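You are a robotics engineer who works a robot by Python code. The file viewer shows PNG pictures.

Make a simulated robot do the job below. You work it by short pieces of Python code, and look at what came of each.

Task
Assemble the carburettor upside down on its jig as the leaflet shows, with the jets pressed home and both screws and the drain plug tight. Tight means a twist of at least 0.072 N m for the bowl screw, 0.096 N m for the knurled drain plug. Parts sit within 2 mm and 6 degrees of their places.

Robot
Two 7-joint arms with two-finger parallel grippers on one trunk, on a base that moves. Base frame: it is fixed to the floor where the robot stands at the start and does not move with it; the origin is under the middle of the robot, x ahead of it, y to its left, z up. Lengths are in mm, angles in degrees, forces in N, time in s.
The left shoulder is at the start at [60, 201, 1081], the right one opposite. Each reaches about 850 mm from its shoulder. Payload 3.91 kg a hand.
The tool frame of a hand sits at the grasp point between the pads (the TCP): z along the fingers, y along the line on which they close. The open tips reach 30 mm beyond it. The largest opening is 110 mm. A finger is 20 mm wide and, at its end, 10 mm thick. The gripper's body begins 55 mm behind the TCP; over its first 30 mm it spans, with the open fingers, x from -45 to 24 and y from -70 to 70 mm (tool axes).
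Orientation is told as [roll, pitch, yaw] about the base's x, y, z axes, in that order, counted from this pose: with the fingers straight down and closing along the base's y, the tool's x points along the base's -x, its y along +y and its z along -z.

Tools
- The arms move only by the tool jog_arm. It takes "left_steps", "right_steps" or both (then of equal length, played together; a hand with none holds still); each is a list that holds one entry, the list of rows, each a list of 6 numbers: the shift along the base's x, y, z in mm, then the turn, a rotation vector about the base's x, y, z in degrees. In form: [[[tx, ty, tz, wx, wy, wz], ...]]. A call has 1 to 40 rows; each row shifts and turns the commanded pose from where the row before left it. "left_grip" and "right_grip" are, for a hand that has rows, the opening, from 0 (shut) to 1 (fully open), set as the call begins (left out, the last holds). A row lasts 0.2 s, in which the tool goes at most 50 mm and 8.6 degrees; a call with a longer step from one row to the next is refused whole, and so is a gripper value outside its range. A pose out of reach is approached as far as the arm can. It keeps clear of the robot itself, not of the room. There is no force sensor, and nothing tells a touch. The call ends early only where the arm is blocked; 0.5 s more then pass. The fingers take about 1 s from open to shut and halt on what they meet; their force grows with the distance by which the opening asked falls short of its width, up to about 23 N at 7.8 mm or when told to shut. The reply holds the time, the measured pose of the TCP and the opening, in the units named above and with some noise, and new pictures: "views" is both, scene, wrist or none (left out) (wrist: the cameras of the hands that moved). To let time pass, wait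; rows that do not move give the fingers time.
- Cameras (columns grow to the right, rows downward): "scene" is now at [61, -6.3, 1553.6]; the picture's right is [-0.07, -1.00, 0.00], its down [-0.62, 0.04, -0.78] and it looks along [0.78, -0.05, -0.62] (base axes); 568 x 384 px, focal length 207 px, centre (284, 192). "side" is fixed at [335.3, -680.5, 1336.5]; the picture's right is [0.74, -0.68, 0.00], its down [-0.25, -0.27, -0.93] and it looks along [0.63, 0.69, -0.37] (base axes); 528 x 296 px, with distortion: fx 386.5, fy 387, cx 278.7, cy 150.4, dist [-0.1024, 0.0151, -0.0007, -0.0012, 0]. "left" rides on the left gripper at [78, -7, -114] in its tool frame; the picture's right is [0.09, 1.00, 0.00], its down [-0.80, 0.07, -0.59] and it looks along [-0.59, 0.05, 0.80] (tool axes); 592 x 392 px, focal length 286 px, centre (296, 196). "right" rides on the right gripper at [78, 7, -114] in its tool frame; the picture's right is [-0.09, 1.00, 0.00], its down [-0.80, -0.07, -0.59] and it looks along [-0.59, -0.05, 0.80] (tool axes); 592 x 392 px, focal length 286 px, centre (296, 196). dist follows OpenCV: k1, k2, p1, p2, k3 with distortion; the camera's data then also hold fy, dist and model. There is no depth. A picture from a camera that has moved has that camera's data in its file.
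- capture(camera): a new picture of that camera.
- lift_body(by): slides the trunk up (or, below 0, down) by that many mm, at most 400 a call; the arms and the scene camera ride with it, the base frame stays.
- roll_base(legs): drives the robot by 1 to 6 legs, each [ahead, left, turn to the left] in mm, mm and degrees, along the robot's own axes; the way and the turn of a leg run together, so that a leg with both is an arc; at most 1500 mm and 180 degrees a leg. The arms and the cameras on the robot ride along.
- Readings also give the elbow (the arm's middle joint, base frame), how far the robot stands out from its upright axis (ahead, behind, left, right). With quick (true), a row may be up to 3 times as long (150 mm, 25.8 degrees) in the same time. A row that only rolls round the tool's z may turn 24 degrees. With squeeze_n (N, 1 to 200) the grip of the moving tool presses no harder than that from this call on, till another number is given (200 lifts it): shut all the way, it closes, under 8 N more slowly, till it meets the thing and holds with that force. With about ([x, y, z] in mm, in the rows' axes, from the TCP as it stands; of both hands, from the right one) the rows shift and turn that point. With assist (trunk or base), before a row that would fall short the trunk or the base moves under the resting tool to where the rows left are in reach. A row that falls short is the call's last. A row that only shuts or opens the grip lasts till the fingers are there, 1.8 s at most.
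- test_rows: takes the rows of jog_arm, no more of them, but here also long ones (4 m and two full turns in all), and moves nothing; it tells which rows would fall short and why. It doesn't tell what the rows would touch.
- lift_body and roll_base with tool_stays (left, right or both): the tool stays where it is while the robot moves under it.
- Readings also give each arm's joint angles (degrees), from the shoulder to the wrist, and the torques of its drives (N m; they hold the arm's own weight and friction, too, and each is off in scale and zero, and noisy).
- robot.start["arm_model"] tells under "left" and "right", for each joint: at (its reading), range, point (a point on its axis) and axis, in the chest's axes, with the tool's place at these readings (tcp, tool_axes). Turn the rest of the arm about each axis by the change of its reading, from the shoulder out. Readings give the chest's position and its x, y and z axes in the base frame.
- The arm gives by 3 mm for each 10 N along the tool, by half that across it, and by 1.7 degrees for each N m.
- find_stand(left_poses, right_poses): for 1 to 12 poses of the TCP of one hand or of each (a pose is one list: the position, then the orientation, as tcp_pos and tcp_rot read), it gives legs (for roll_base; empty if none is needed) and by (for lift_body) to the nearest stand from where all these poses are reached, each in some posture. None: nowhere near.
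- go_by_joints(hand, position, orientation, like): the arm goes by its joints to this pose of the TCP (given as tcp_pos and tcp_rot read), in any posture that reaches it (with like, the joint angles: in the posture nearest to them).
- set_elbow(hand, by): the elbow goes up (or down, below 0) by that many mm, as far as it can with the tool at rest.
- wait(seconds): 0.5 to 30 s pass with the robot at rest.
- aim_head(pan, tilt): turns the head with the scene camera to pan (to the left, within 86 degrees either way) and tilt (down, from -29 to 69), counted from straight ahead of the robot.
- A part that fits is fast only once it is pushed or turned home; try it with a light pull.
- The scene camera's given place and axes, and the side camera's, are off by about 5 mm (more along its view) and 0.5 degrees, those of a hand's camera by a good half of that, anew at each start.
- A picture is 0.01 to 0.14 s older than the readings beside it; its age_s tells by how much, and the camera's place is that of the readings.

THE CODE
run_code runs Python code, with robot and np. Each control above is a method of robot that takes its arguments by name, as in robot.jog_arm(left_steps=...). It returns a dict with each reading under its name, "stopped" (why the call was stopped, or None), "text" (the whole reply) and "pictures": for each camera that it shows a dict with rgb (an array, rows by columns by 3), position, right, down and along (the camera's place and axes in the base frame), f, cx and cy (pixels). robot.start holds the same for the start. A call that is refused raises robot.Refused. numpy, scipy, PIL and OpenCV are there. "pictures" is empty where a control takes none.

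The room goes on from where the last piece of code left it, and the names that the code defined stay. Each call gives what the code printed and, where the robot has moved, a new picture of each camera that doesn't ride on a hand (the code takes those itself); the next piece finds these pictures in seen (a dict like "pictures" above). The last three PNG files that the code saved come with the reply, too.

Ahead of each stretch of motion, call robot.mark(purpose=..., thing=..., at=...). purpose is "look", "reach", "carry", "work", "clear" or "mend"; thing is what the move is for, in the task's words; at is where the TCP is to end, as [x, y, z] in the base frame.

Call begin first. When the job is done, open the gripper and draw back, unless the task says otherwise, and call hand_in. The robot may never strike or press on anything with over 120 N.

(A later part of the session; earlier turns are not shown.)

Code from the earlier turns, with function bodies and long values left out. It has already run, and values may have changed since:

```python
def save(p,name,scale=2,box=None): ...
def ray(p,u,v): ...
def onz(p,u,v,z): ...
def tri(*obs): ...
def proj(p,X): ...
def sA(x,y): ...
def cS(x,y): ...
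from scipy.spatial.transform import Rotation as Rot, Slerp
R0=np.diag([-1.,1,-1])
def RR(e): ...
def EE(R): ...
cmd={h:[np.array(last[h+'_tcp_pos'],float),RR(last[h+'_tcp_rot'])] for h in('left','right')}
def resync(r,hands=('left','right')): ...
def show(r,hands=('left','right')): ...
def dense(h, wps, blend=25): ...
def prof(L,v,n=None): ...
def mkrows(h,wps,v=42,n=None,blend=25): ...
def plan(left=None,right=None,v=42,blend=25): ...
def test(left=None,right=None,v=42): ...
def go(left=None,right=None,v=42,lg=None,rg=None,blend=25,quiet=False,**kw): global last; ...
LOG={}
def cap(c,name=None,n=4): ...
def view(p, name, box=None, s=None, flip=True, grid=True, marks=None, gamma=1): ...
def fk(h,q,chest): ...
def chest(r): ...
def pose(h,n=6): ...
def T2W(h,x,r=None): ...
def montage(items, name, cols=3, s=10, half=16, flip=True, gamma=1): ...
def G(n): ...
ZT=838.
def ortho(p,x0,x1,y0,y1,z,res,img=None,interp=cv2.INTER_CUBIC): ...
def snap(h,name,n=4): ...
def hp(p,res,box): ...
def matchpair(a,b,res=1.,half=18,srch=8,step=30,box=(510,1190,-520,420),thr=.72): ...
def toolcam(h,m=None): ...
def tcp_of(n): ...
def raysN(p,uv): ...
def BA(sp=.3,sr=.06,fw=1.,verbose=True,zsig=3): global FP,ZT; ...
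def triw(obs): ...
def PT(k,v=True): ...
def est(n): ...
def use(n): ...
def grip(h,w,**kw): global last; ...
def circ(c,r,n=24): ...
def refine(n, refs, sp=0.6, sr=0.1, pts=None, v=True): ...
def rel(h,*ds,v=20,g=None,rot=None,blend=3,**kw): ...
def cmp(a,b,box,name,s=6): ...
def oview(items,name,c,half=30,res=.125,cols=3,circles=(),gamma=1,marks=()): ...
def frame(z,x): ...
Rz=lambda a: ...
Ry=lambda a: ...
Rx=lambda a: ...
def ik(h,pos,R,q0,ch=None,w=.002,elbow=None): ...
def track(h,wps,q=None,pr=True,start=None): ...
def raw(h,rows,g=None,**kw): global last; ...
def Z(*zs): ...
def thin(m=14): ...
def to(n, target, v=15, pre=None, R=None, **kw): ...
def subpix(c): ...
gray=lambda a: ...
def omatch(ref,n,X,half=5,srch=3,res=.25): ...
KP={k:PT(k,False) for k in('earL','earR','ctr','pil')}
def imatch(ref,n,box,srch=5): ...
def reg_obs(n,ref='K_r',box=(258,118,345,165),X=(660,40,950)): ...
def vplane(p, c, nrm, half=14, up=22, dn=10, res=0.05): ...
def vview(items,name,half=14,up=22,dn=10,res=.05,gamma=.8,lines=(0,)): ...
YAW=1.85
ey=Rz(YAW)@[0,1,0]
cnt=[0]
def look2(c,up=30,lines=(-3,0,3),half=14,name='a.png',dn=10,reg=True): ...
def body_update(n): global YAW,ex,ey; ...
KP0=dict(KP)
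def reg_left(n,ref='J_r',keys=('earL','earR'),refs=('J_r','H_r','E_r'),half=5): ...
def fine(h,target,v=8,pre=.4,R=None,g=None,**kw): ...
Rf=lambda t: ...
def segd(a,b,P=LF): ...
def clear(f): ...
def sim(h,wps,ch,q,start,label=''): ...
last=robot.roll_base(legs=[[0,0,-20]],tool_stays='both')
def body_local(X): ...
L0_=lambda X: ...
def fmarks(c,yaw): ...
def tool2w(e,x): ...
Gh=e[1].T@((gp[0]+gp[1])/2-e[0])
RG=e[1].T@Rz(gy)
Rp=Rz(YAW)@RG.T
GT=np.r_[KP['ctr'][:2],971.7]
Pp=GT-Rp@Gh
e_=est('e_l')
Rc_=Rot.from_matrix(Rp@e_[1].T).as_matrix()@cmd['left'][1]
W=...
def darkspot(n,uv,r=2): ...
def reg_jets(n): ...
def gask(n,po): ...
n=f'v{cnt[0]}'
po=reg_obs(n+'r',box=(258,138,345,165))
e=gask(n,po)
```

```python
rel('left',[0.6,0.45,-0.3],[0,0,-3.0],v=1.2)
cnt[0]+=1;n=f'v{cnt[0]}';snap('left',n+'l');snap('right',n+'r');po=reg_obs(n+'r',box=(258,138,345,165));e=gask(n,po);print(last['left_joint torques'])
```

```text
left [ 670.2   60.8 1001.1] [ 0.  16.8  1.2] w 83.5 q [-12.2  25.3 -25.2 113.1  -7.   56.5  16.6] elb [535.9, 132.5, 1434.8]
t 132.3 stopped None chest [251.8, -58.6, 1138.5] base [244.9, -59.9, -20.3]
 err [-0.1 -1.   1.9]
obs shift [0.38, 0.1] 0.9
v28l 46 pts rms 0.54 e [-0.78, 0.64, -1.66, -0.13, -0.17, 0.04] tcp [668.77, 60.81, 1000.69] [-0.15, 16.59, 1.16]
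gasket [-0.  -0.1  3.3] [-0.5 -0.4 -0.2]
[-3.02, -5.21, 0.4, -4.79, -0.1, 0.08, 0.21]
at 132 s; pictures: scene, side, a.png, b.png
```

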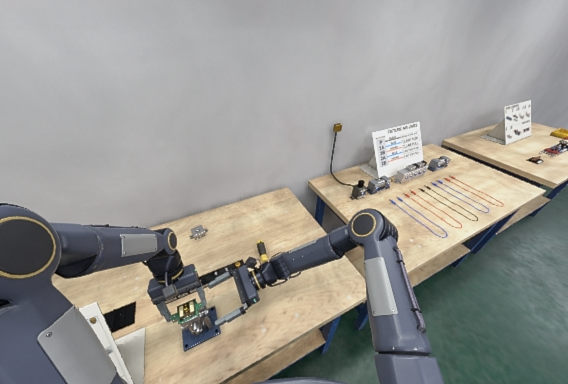

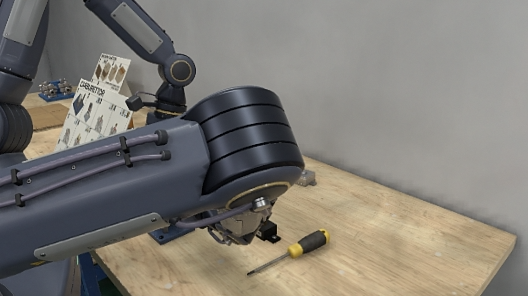

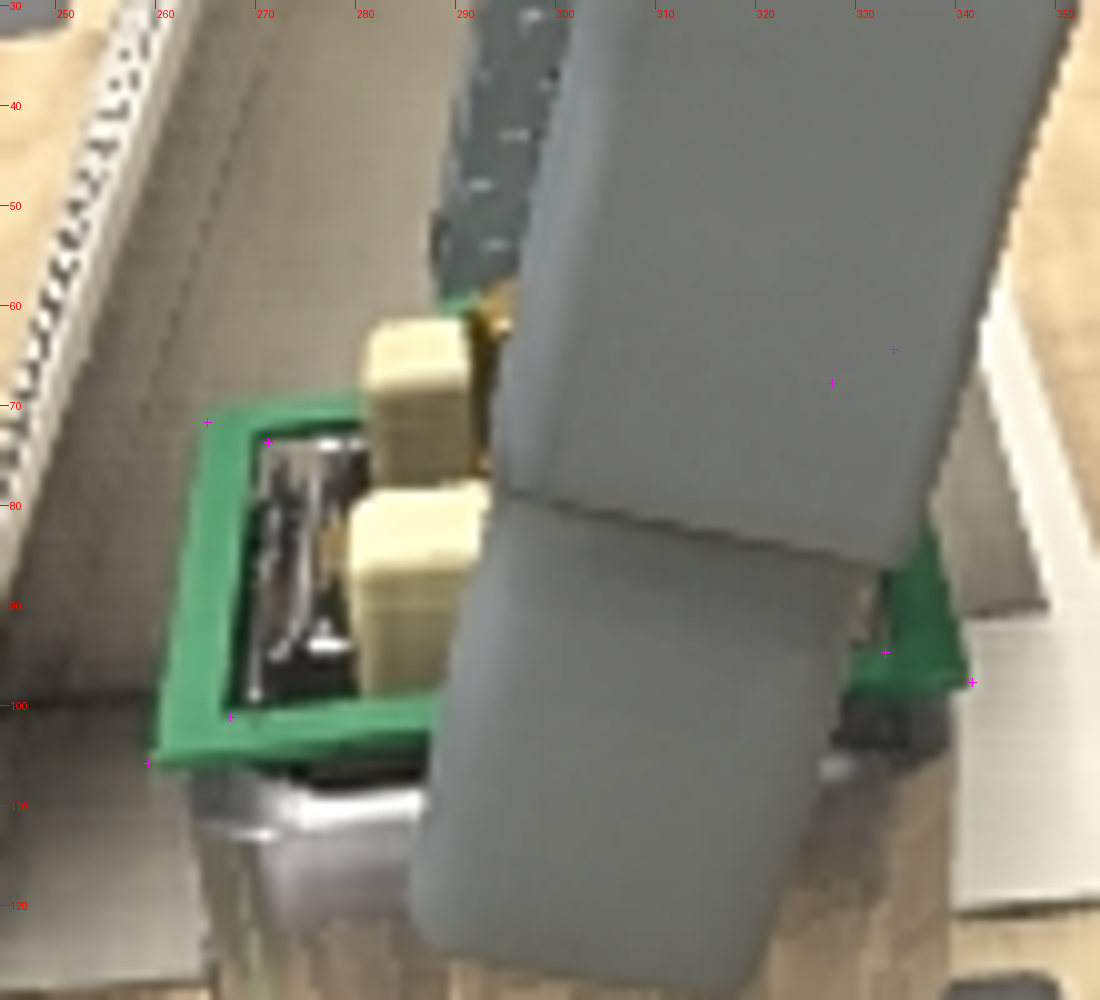

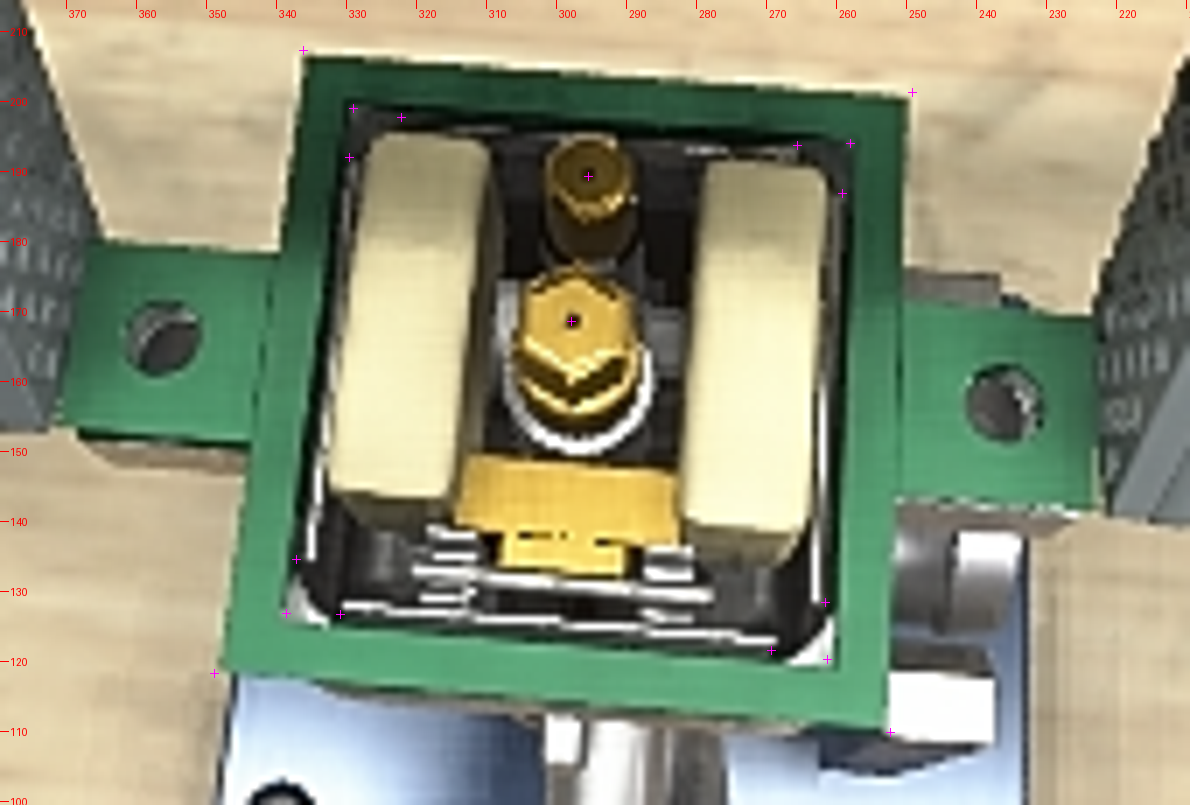

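```python
robot.mark(purpose='clear',thing='gasket',at=[669,61,1040])
raw('left',Z(1.3,0,0,0,0,0,8,16,14),g=100,squeeze_n=200)
cnt[0]+=1;n=f'v{cnt[0]}';snap('left',n+'l');snap('right',n+'r');po=reg_obs(n+'r',box=(258,138,345,165));e=reg_jets(n+'l')
view(po,'a.png',(245,45,355,145),flip=False,marks=[GT+Rz(YAW)@[x*25.9,y*25.9,0] for x in(-1,1) for y in(-1,1)])
oview([(n+'l',971.6)],'b.png',KP['ctr'],half=48,res=.1,marks=[KP['earL'],KP['earR']])
```

```text
left [ 669.9   59.9 1038.5] [ 0.7 17.1  1.5] w 100.5 q [-15.   20.9 -25.5 111.   -8.5  63.9  18.9] elb [512.7, 142.3, 1442.3]
t 135.1 stopped None chest [252.1, -58.5, 1138.4] base [244.9, -59.9, -20.3]
obs shift [0.09, 0.15] 0.94
v29l 31 pts rms 0.5 e [-0.65, 1.14, -0.03, -0.13, -0.08, 0.02] tcp [669.6, 61.15, 1037.45] [0.61, 16.97, 1.39]
at 135 s; pictures: scene, side, a.png, b.png
```

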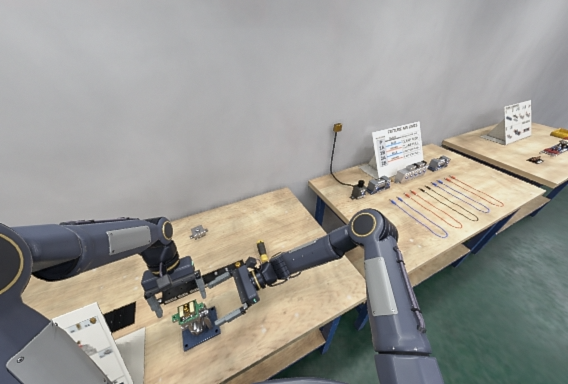

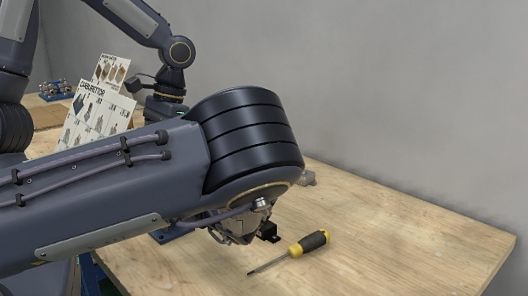

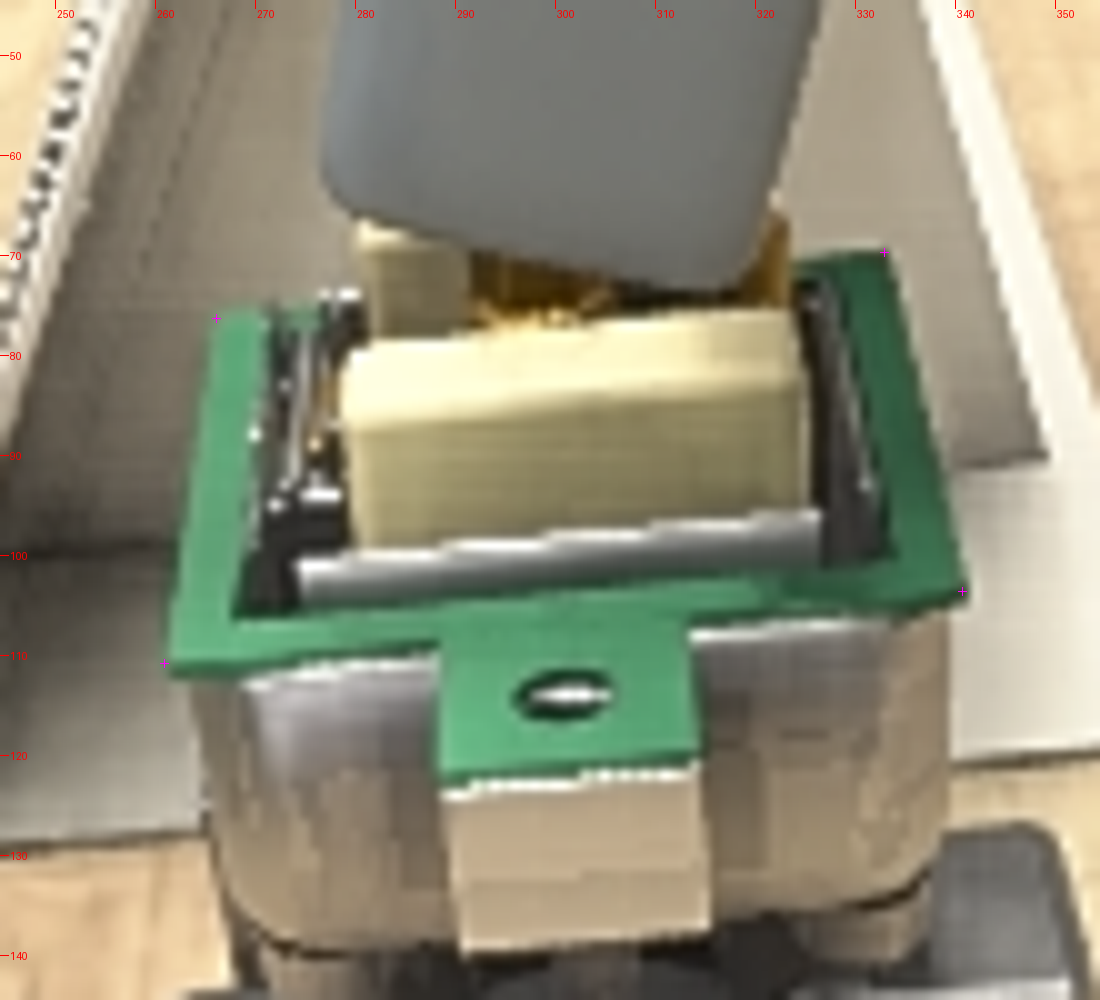

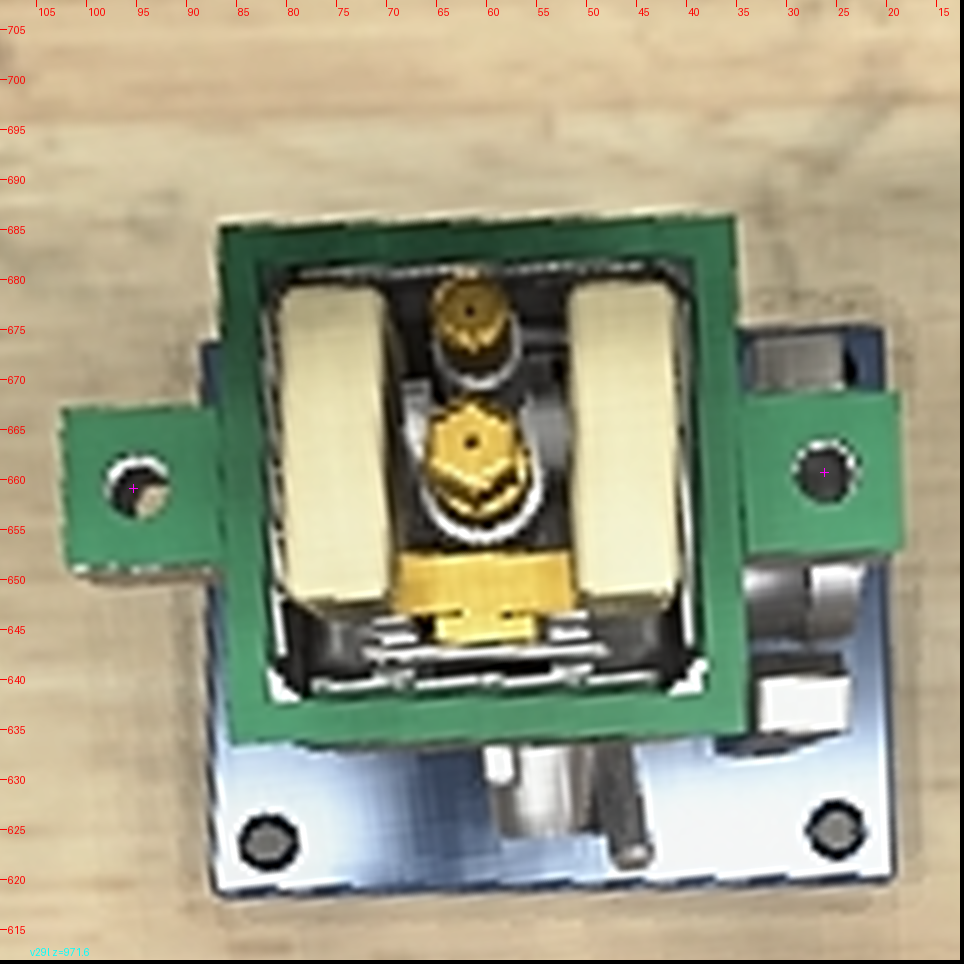

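```python
refL=n+'l';refR=n+'r'
print(tri((G('A_d'),303,172.2),(G('A_s'),256,207.5)),tri((G('A_d'),303,172.2),(G('Y_s'),197,229.5)))
oview([('A_d',865),('Y_s',865),('X_l',865),('A_d',845),('Y_s',845),('X_l',845)],'a.png',[1069,20],half=60,res=.25,cols=3)
```

```text
(array([1066.2,   11.6,  865.1]), [6.5, 6.5]) (array([1073.4,   18.2,  861.4]), [5.8, 5.8])
at 135 s; pictures: a.png
```

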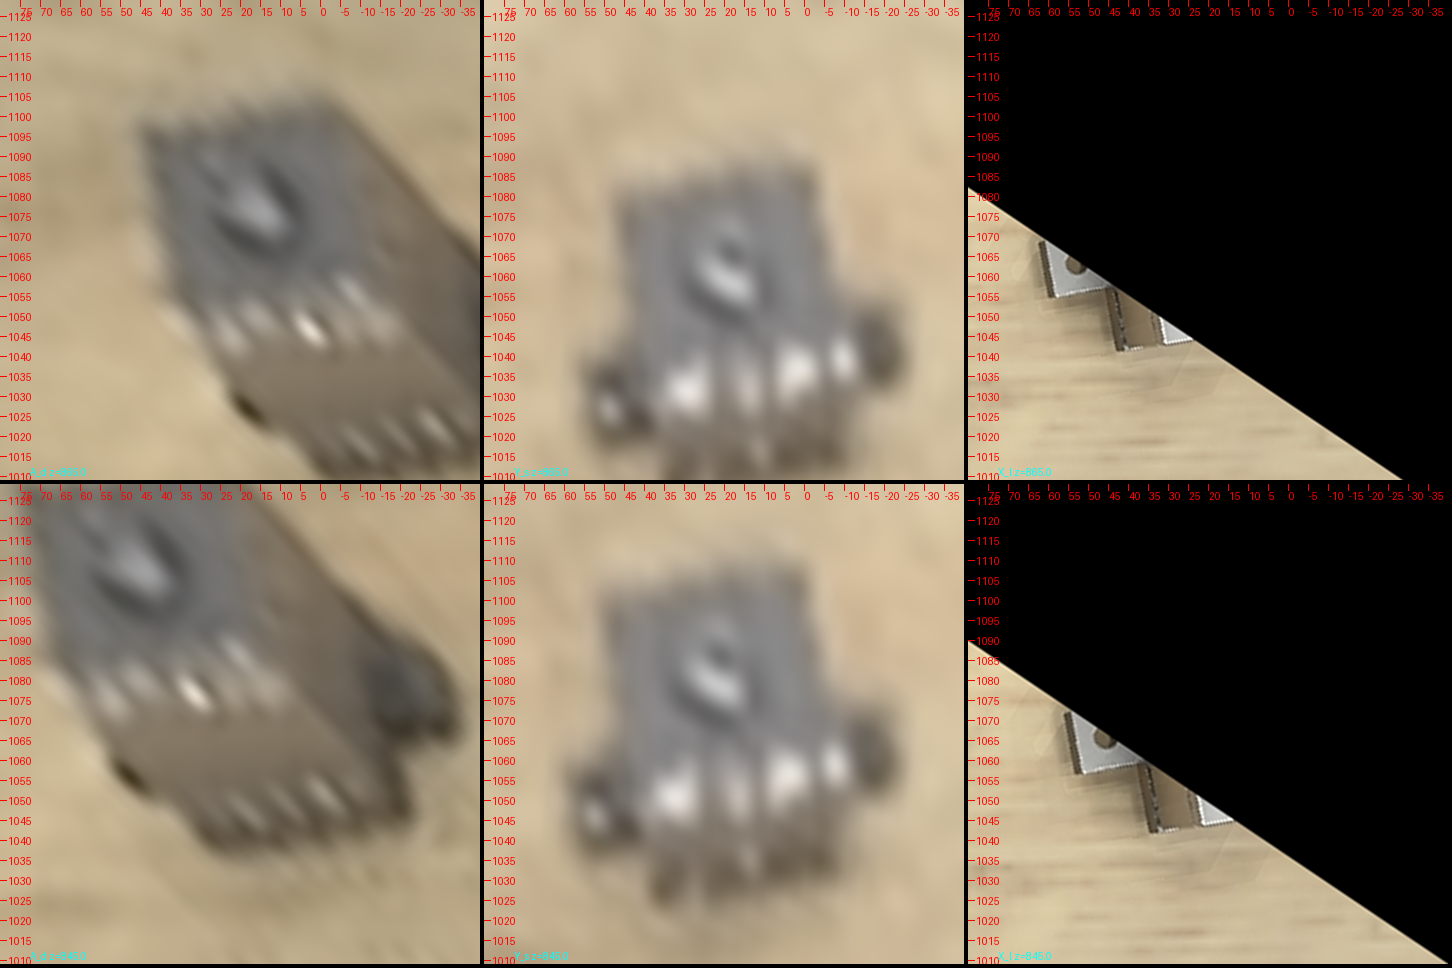

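```python
BC=np.array([1071,12.7,866.]);BY=10.
R=Rz(BY)@Ry(-24)@R0;pb=BC-[0,0,12]-30*R[:,2];print(pb)
W=[([760,55,1045],None),([980,20,1010],R),(pb+[0,0,65],None),(pb+[0,0,38],None)]
test(left=W);q,s=sim('left',W,chest(last),last['left_joint angles'],cmd['left']);sim('left',[(pb,R)],chest(last),q,s)
robot.mark(purpose='reach',thing='bowl',at=[float(x) for x in pb])
go(left=W,v=36,blend=35,lg=76)
snap('left','g_l');e=refine('g_l',['E_l','X_l','A_d','A_l'])
view(G('g_l'),'a.png',(200,70,400,200))
```

```text
[1059.    10.6  881.4]
every row is in reach
 q [  1.7  72.5 -26.1  39.3  -5.4  44.3  25.2] err 0.0 elb [ 693.9   40.4 1230.5] {'up': 147, 'elb': 153, 'fore': 161, 'wr': 110, 'cam': 142, 'body': 91} q7rng 13.0 27.0
 q [  3.2  76.6 -26.   37.7  -5.3  41.7  25.8] err 0.0 elb [ 699.7   38.8 1205.6] {'up': 137, 'elb': 141, 'fore': 160, 'wr': 308, 'cam': 297, 'body': 330} q7rng 25.0 26.0
left [1058.1    9.1  919.5] [ -0.1 -23.9  10. ] w 76.4 q [  1.2  71.4 -26.3  41.   -5.2  43.7  25. ] elb [693.2, 40.4, 1237.7]
t 139.3 stopped None chest [254.4, -59.3, 1136.5] base [244.9, -59.9, -20.3]
 err [-0.9 -1.5  0.1]
g_l 36 pts rms 0.99 e [-0.5, -0.6, -0.15, -0.05, 0.06, -0.06] tcp [1058.55, 10.25, 919.52] [-0.11, -23.9, 9.98]
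at 139 s; pictures: scene, side, a.png
```

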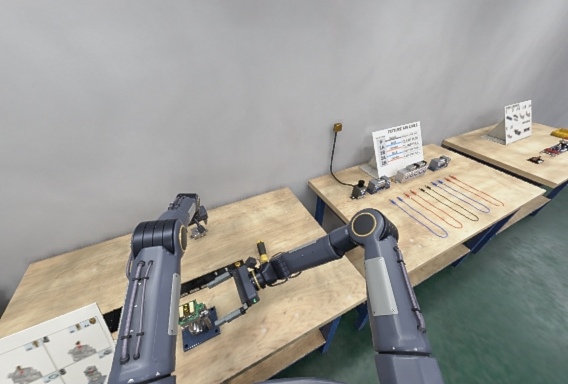

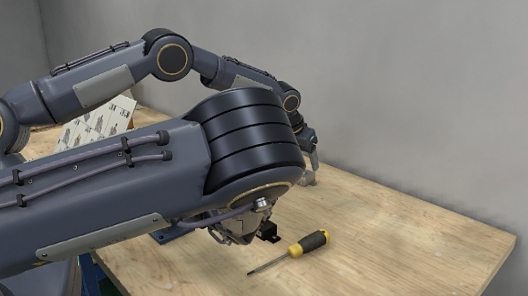

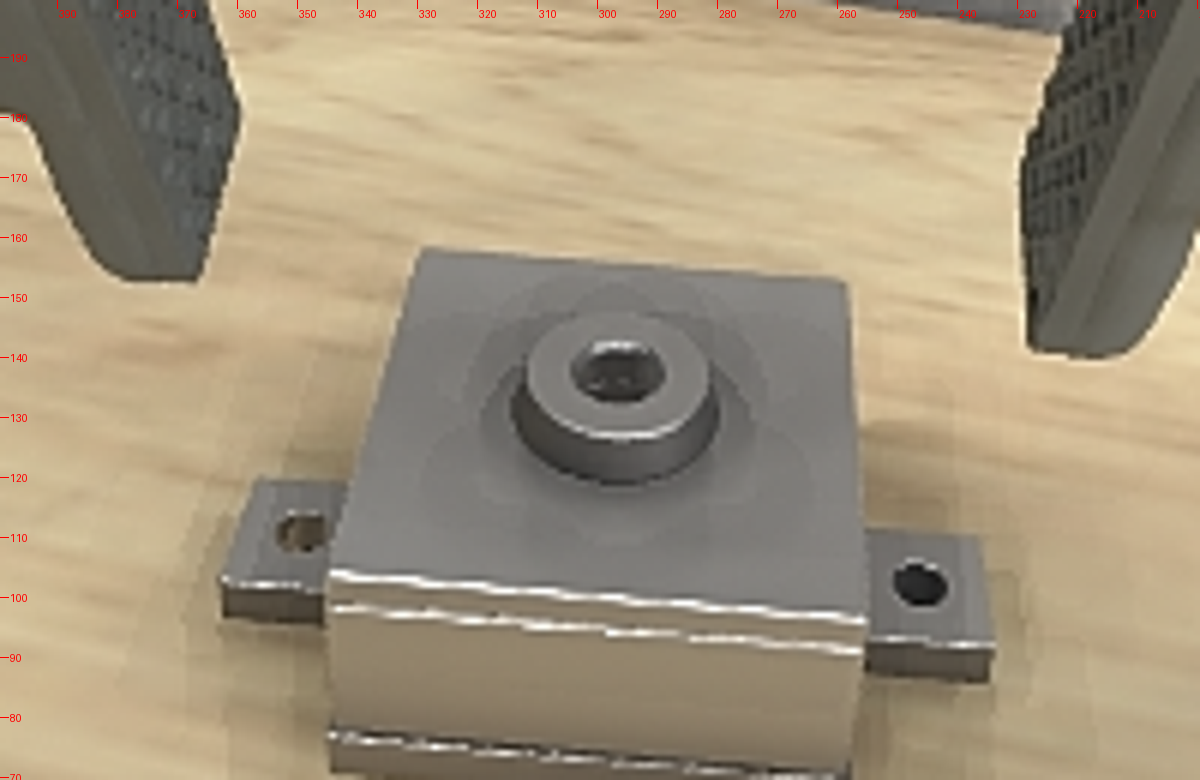

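```python
p=G('g_l')
def bowl_pts(x):
    cx,cy,yw,hw,zt,ze,zb,ew,el=x;c=np.array([cx,cy,0]);R_=Rz(yw)
    L=[[hw,hw,zt],[hw,-hw,zt],[-hw,hw,zt],[-hw,-hw,zt],[0,34.55,ze],[0,-34.55,ze],[0,0,zb],[-ew,el,0],[-ew,-el,0],[-ew,el,ze],[-ew,-el,ze]]
    return np.array([c+R_@l+[0,0,ZT] for l in L])
uv=np.array([(329.3,158.3),(258.7,152.9),(344.7,104),(255,96.3),(348.8,110.8),(246.2,102.2),(296.5,137.5),(362.3,96.7),(234.6,86),(362.8,102.6),(234,92)])
s=least_squares(lambda x:(projN(p,bowl_pts(x))-uv).ravel(),[1071,12,10,25,26,5,31,8,42]);print(np.round(s.x,2).tolist(),np.round(s.fun,1));BW=s.x
view(G('X_l'),'a.png',(330,0,430,40),marks=bowl_pts(BW));view(G('A_d'),'b.png',(280,160,325,192),flip=False,marks=bowl_pts(BW))
```

```text
[1072.45, 11.99, 10.43, 25.09, 27.39, 5.51, 32.57, 7.84, 41.93] [-0.1 -0.1 -0.1  0.   0.1 -0.1 -0.1  0.2  0.1 -0.1  0.   0.1 -0.  -0.
 -0.1  0.1  0.3  0.   0.1  0.1 -0.3 -0.1]
at 139 s; pictures: a.png, b.png
```

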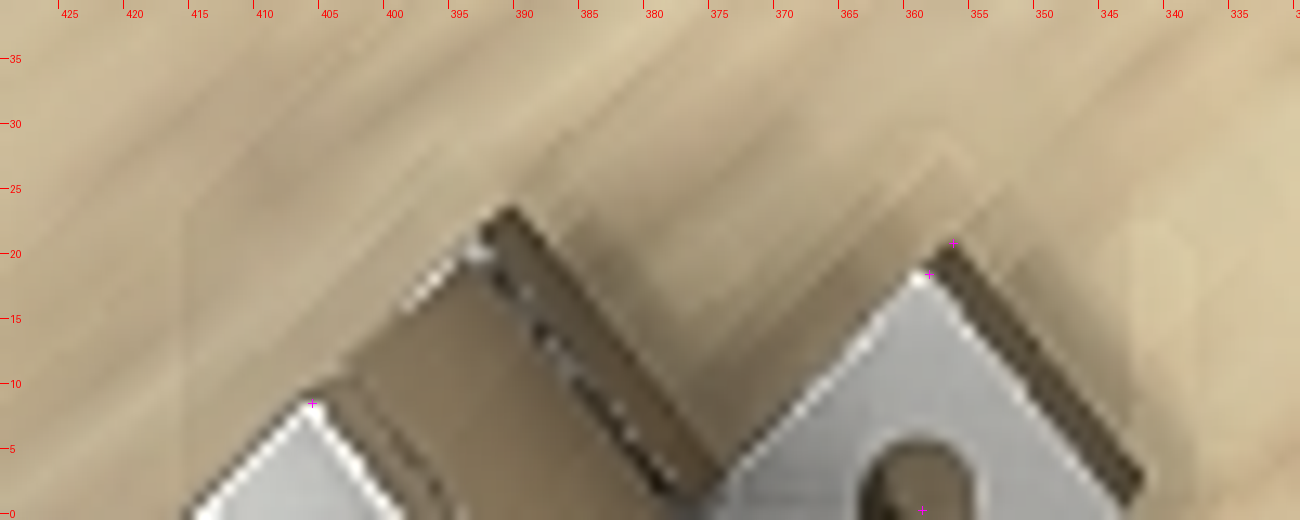

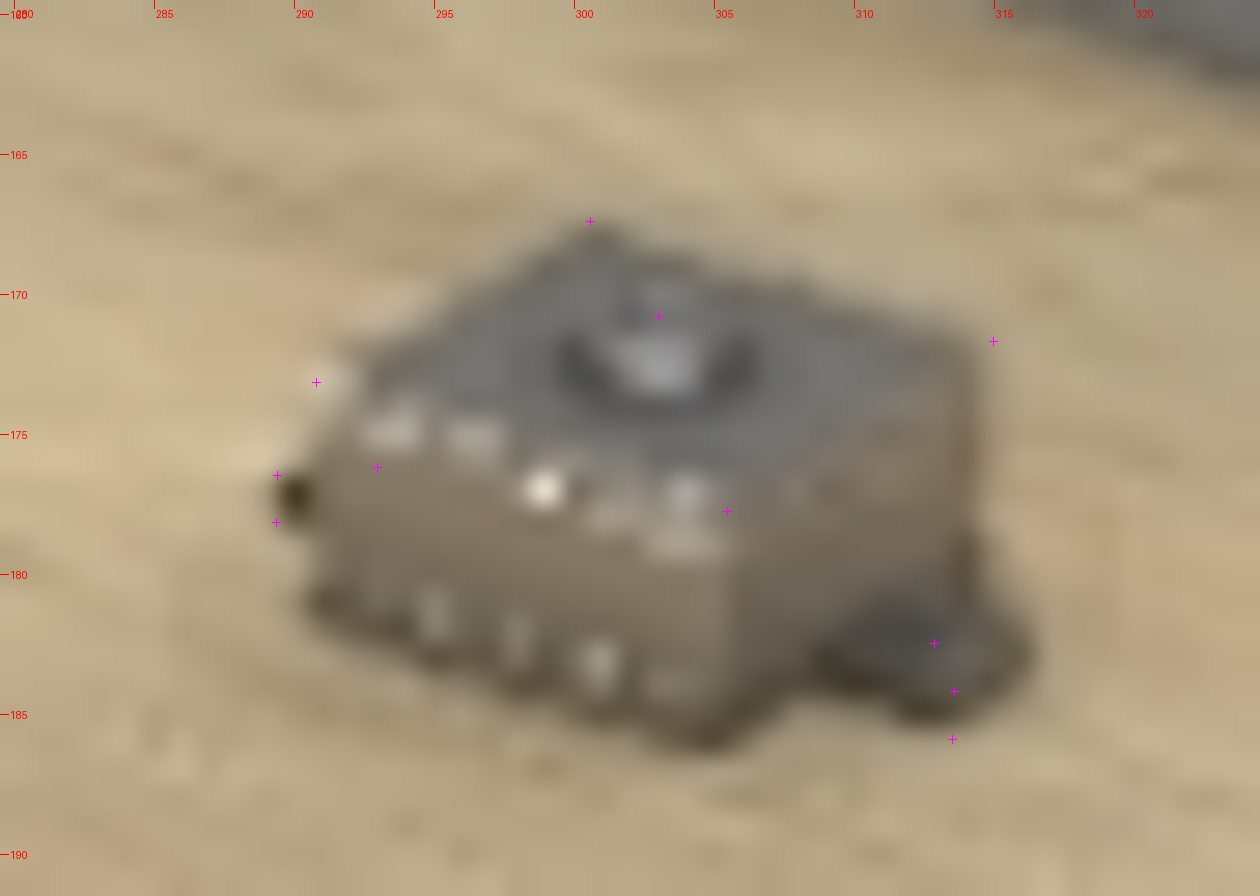

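```python
BY=BW[2];B0=np.array([BW[0],BW[1],ZT]);R=Rz(BY)@Ry(-24)@R0;pb=B0+[0,0,14]-30*R[:,2]
to('g_l',pb,pre=.5,v=11,R=R,g=64)
snap('left','h_l');e=refine('h_l',['E_l','X_l','g_l']);print(tool2w(e,[0,0,30])-B0)
view(G('h_l'),'a.png',(200,90,400,230),marks=bowl_pts(BW))
```

```text
delta [1.9, -0.48, -37.86]
left [1060.     7.4  881.3] [  0.6 -23.8  10.3] w 64.4 q [  2.6  76.3 -26.7  37.9  -5.3  42.1  26.6] elb [698.4, 35.2, 1206.4]
t 140.7 stopped None chest [254.5, -59.3, 1136.5] base [244.9, -59.9, -20.3]
 err [-0.9 -2.7 -0.2]
h_l 46 pts rms 0.8 e [-1.04, -0.5, 0.39, -0.14, 0.02, 0.01] tcp [1060.55, 8.46, 880.75] [0.43, -23.92, 10.31]
[ 0.  -1.1 13.1]
at 141 s; pictures: scene, side, a.png
```

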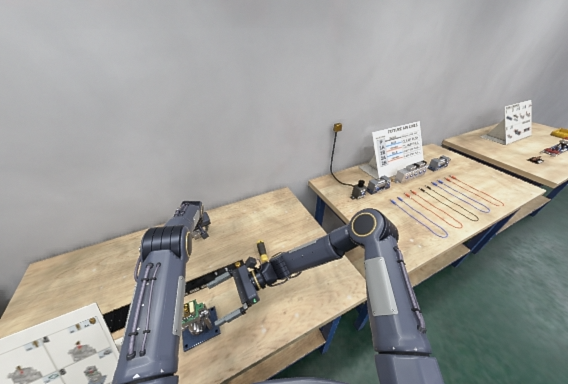

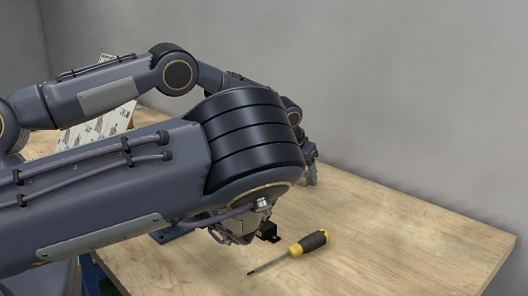

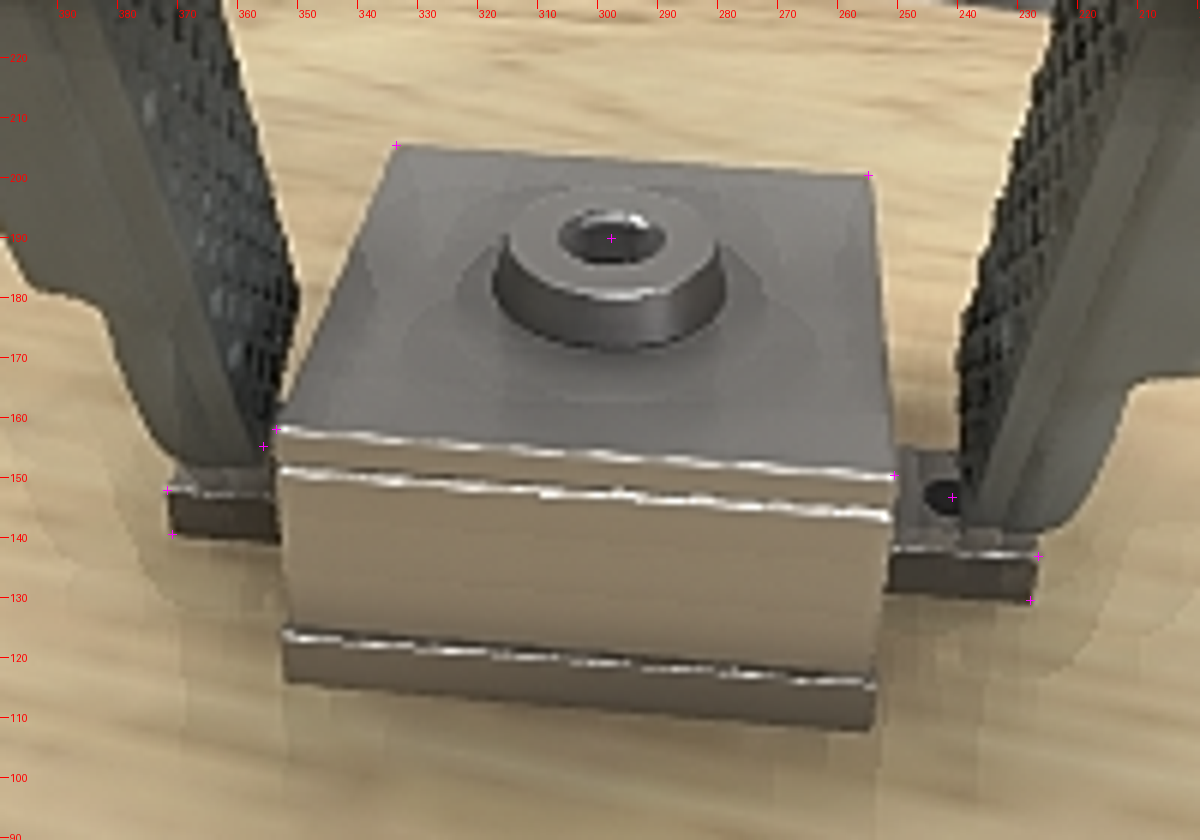

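```python
raw('left',[[-.15,1.0,0.3,-.4,0,0]]+Z(0,0,0,0),g=0)
robot.mark(purpose='carry',thing='bowl',at=[648,60.6,1012])
rel('left',[-3,0,40],v=14)
snap('left','i_l');e=refine('i_l',['E_l','X_l','g_l'])
eh=est('h_l');Bh=eh[1].T@(B0+[-.18,-1.08,0]*np.array([-1,1,0])-eh[0]);RB=eh[1].T@Rz(BY)
BL=np.array([Rz(-BY)@(x-B0) for x in bowl_pts(BW)]);tc=toolcam('left');tc['rgb']=LOG['i_l']['rgb']
view(tc,'a.png',(215,95,385,220),marks=[Bh+RB@x for x in BL],s=8)
```

```text
left [1061.9    9.2  881.2] [ -0.1 -23.9  10.6] w 50.8 q [  2.9  75.9 -26.2  38.5  -5.   41.5  26.1] elb [699.1, 38.3, 1206.8]
t 142.0 stopped None chest [254.5, -59.3, 1136.5] base [244.9, -59.9, -20.3]
left [1057.1    9.6  921. ] [ -0.1 -23.8  10.6] w 50.8 q [  1.   71.  -26.4  41.6  -5.3  43.7  25.7] elb [688.7, 39.4, 1240.0]
t 143.5 stopped None chest [254.5, -59.3, 1136.5] base [244.9, -59.9, -20.3]
 err [-0.6 -1.5 -0.8]
i_l 62 pts rms 0.57 e [-0.16, -0.66, -0.01, -0.04, -0.02, -0.03] tcp [1057.34, 10.26, 921.03] [-0.24, -23.79, 10.56]
at 143 s; pictures: scene, side, a.png
```

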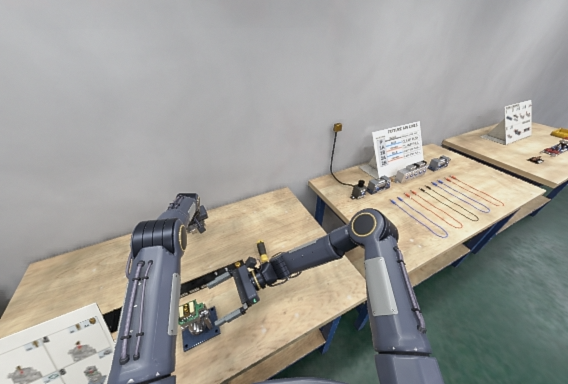

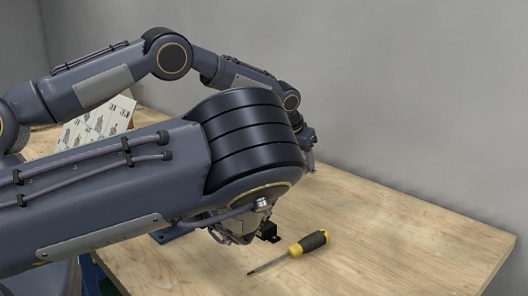

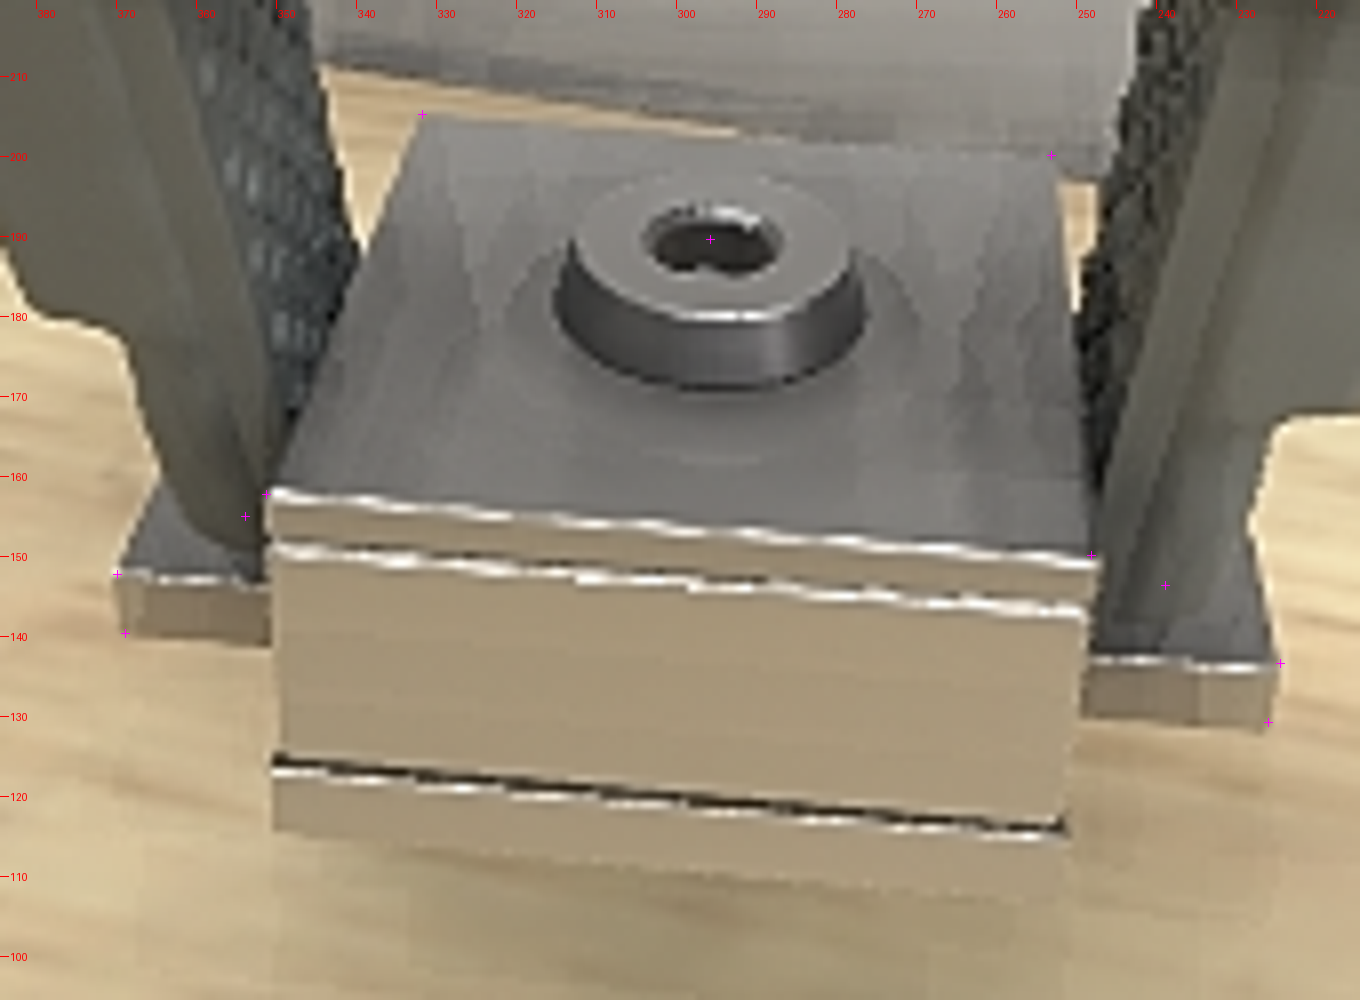

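```python
idx=[0,1,2,3,6,7,8,9,10];uv=np.array([(331.6,205.0),(252.8,199.8),(351.0,157.9),(247.3,149.4),(295.4,189.5),(369.3,140.3),(225.8,128.4),(369.9,147.8),(224.6,136.1)])
f=lambda x:np.r_[(projN(tc,Bh+x[:3]+(Rot.from_rotvec(np.radians(x[3:])).as_matrix()@RB@BL[idx].T).T)-uv).ravel()/.3,x/[.5,.5,.5,.5,.4,.5]]
s=least_squares(f,np.zeros(6));print(np.round(s.x,2).tolist());Bh=Bh+s.x[:3];RB=Rot.from_rotvec(np.radians(s.x[3:])).as_matrix()@RB;print(Bh,EE(RB.T))
BT=np.r_[KP['ctr'][:2],971.5];Rp=Rz(YAW)@RB.T;Pp=BT-Rp@Bh;print(Pp,EE(Rp))
Rc_=Rot.from_matrix(Rp@e[1].T).as_matrix()@cmd['left'][1]
W=[([1010,15,1000],None),([780,55,1075],Rc_),(Pp+[0.6,0.7,58],None),(Pp+[0.6,0.7,32],None)]
test(left=W);sim('left',W,chest(last),last['left_joint angles'],cmd['left'])
```

```text
[0.28, 0.02, -0.22, -0.43, 0.08, 0.07]
[ 5.4 -0.1 41.8] [ -0. -24.  -0.]
[ 647.9   60.5 1011.9] [ -0.  -24.    1.3]
every row is in reach
 q [-52.4  -0.8 -47.1 141.8 -64.6  33.2  76.7] err 0.0 elb [ 417.7  222.9 1452.6] {'up': 150, 'elb': 157, 'fore': 175, 'wr': 123, 'cam': 140, 'body': 94} q7rng 26.0 77.0
at 143 s; pictures: scene, side
```

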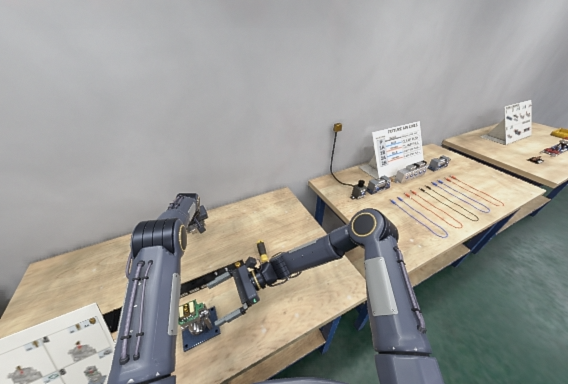

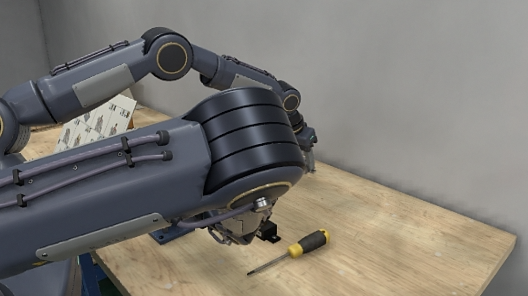

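```python
import inspect
robot.mark(purpose="carry",thing="bowl",at=[float(x) for x in Pp])
r=go(left=W,v=36,blend=35)
snap('left','bw1l');snap('right','bw1r')
view(G('bw1l'),'a.png',s=2);view(G('bw1r'),'b.png',s=2,flip=False)
print(last['left_joint angles'])
```

```text
left [ 647.1   60.2 1042.8] [ -0.1 -23.7   1.7] w 50.8 q [-64.3  -0.6 -59.3 141.8 -64.2  33.   76.7] elb [417.0, 221.0, 1452.2]
t 147.1 stopped None chest [253.7, -60.3, 1136.6] base [244.9, -59.9, -20.3]
 err [-1.4 -1.  -1.1]
[-64.3, -0.6, -59.3, 141.8, -64.2, 33.0, 76.7]
at 147 s; pictures: scene, side, a.png, b.png
```

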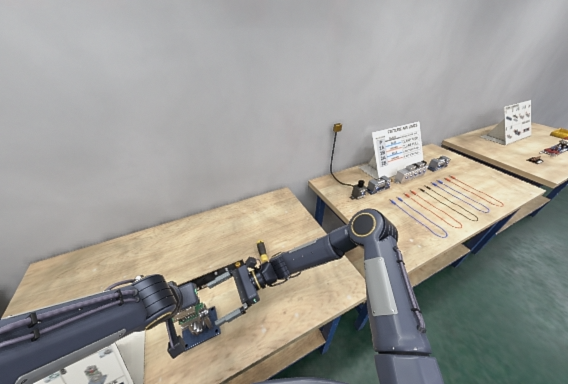

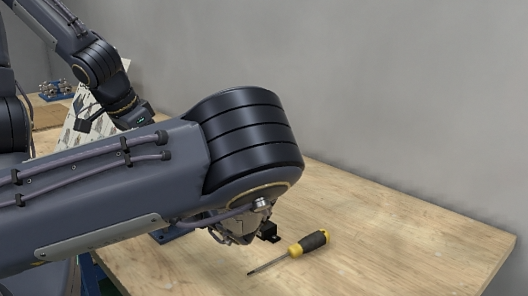

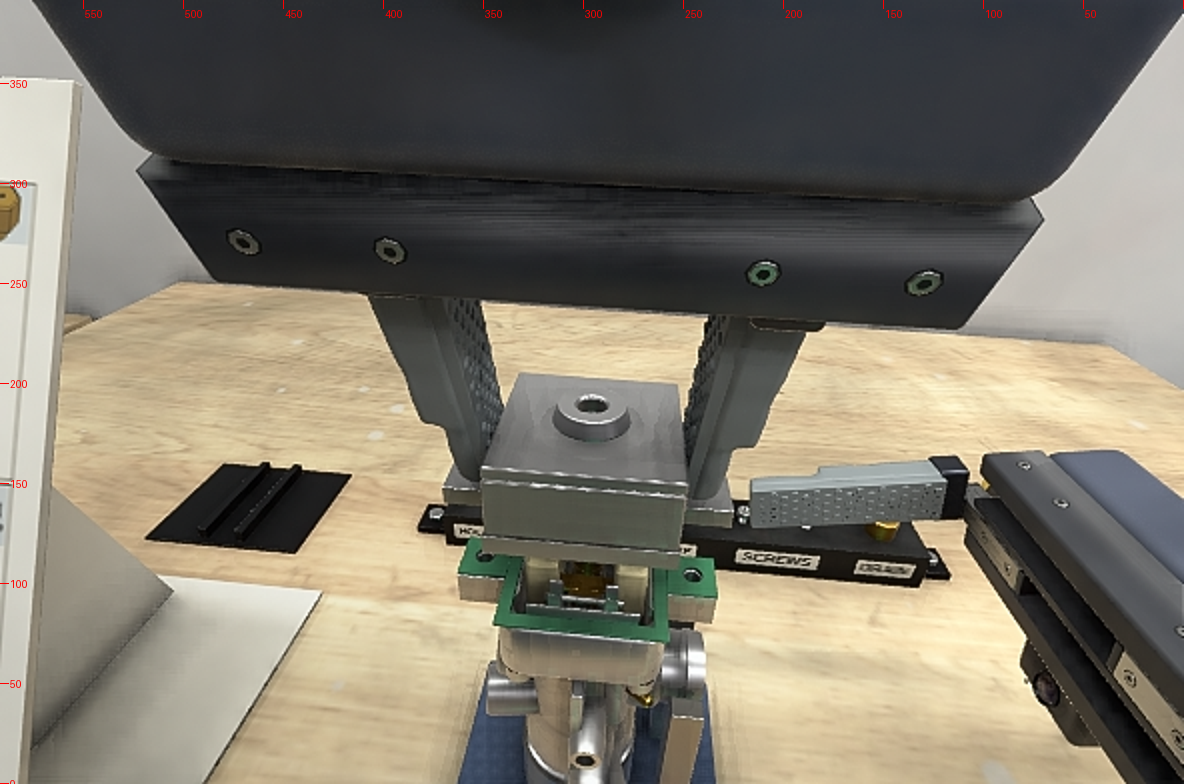

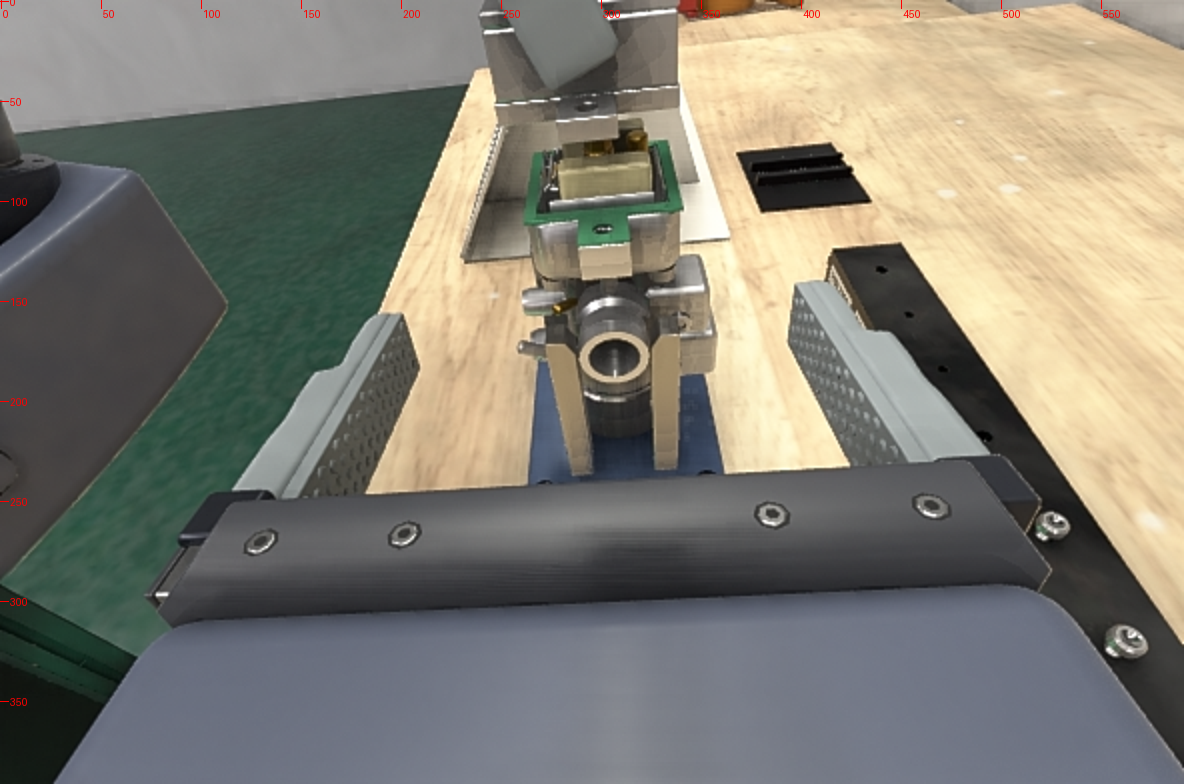

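```python
print(BL,KP,Bh,RB)
view(G('bw1l'),'a.png',box=(215,60,385,215),s=7,marks=[KP['earL'],KP['earR']]);view(G('bw1r'),'b.png',box=(230,0,370,150),s=7,flip=False,marks=[KP['earL'],KP['earR']])
```

```text
[[ 25.1  25.1  27.4]
 [ 25.1 -25.1  27.4]
 [-25.1  25.1  27.4]
 [-25.1 -25.1  27.4]
 [  0.   34.5   5.5]
 [ -0.  -34.5   5.5]
 [  0.    0.   32.6]
 [ -7.8  41.9   0. ]
 [ -7.8 -41.9   0. ]
 [ -7.8  41.9   5.5]
 [ -7.8 -41.9   5.5]] {'earL': array([659.1,  95.3, 970.1]), 'earR': array([660.7,  26.2, 970.1]), 'ctr': array([659.9,  60.7, 972.3]), 'pil': array([673.4,  61. , 972.3]), 'val': array([649.5,  60.5, 966.7]), 'hold': array([659.9,  60.7, 982.1]), 'mainT': array([659.9,  60.7, 991.3]), 'pilT': array([673.4,  61. , 985.1])} [ 5.4 -0.1 41.8] [[-0.9  0.  -0.4]
 [ 0.   1.  -0. ]
 [ 0.4 -0.  -0.9]]
at 147 s; pictures: a.png, b.png
```

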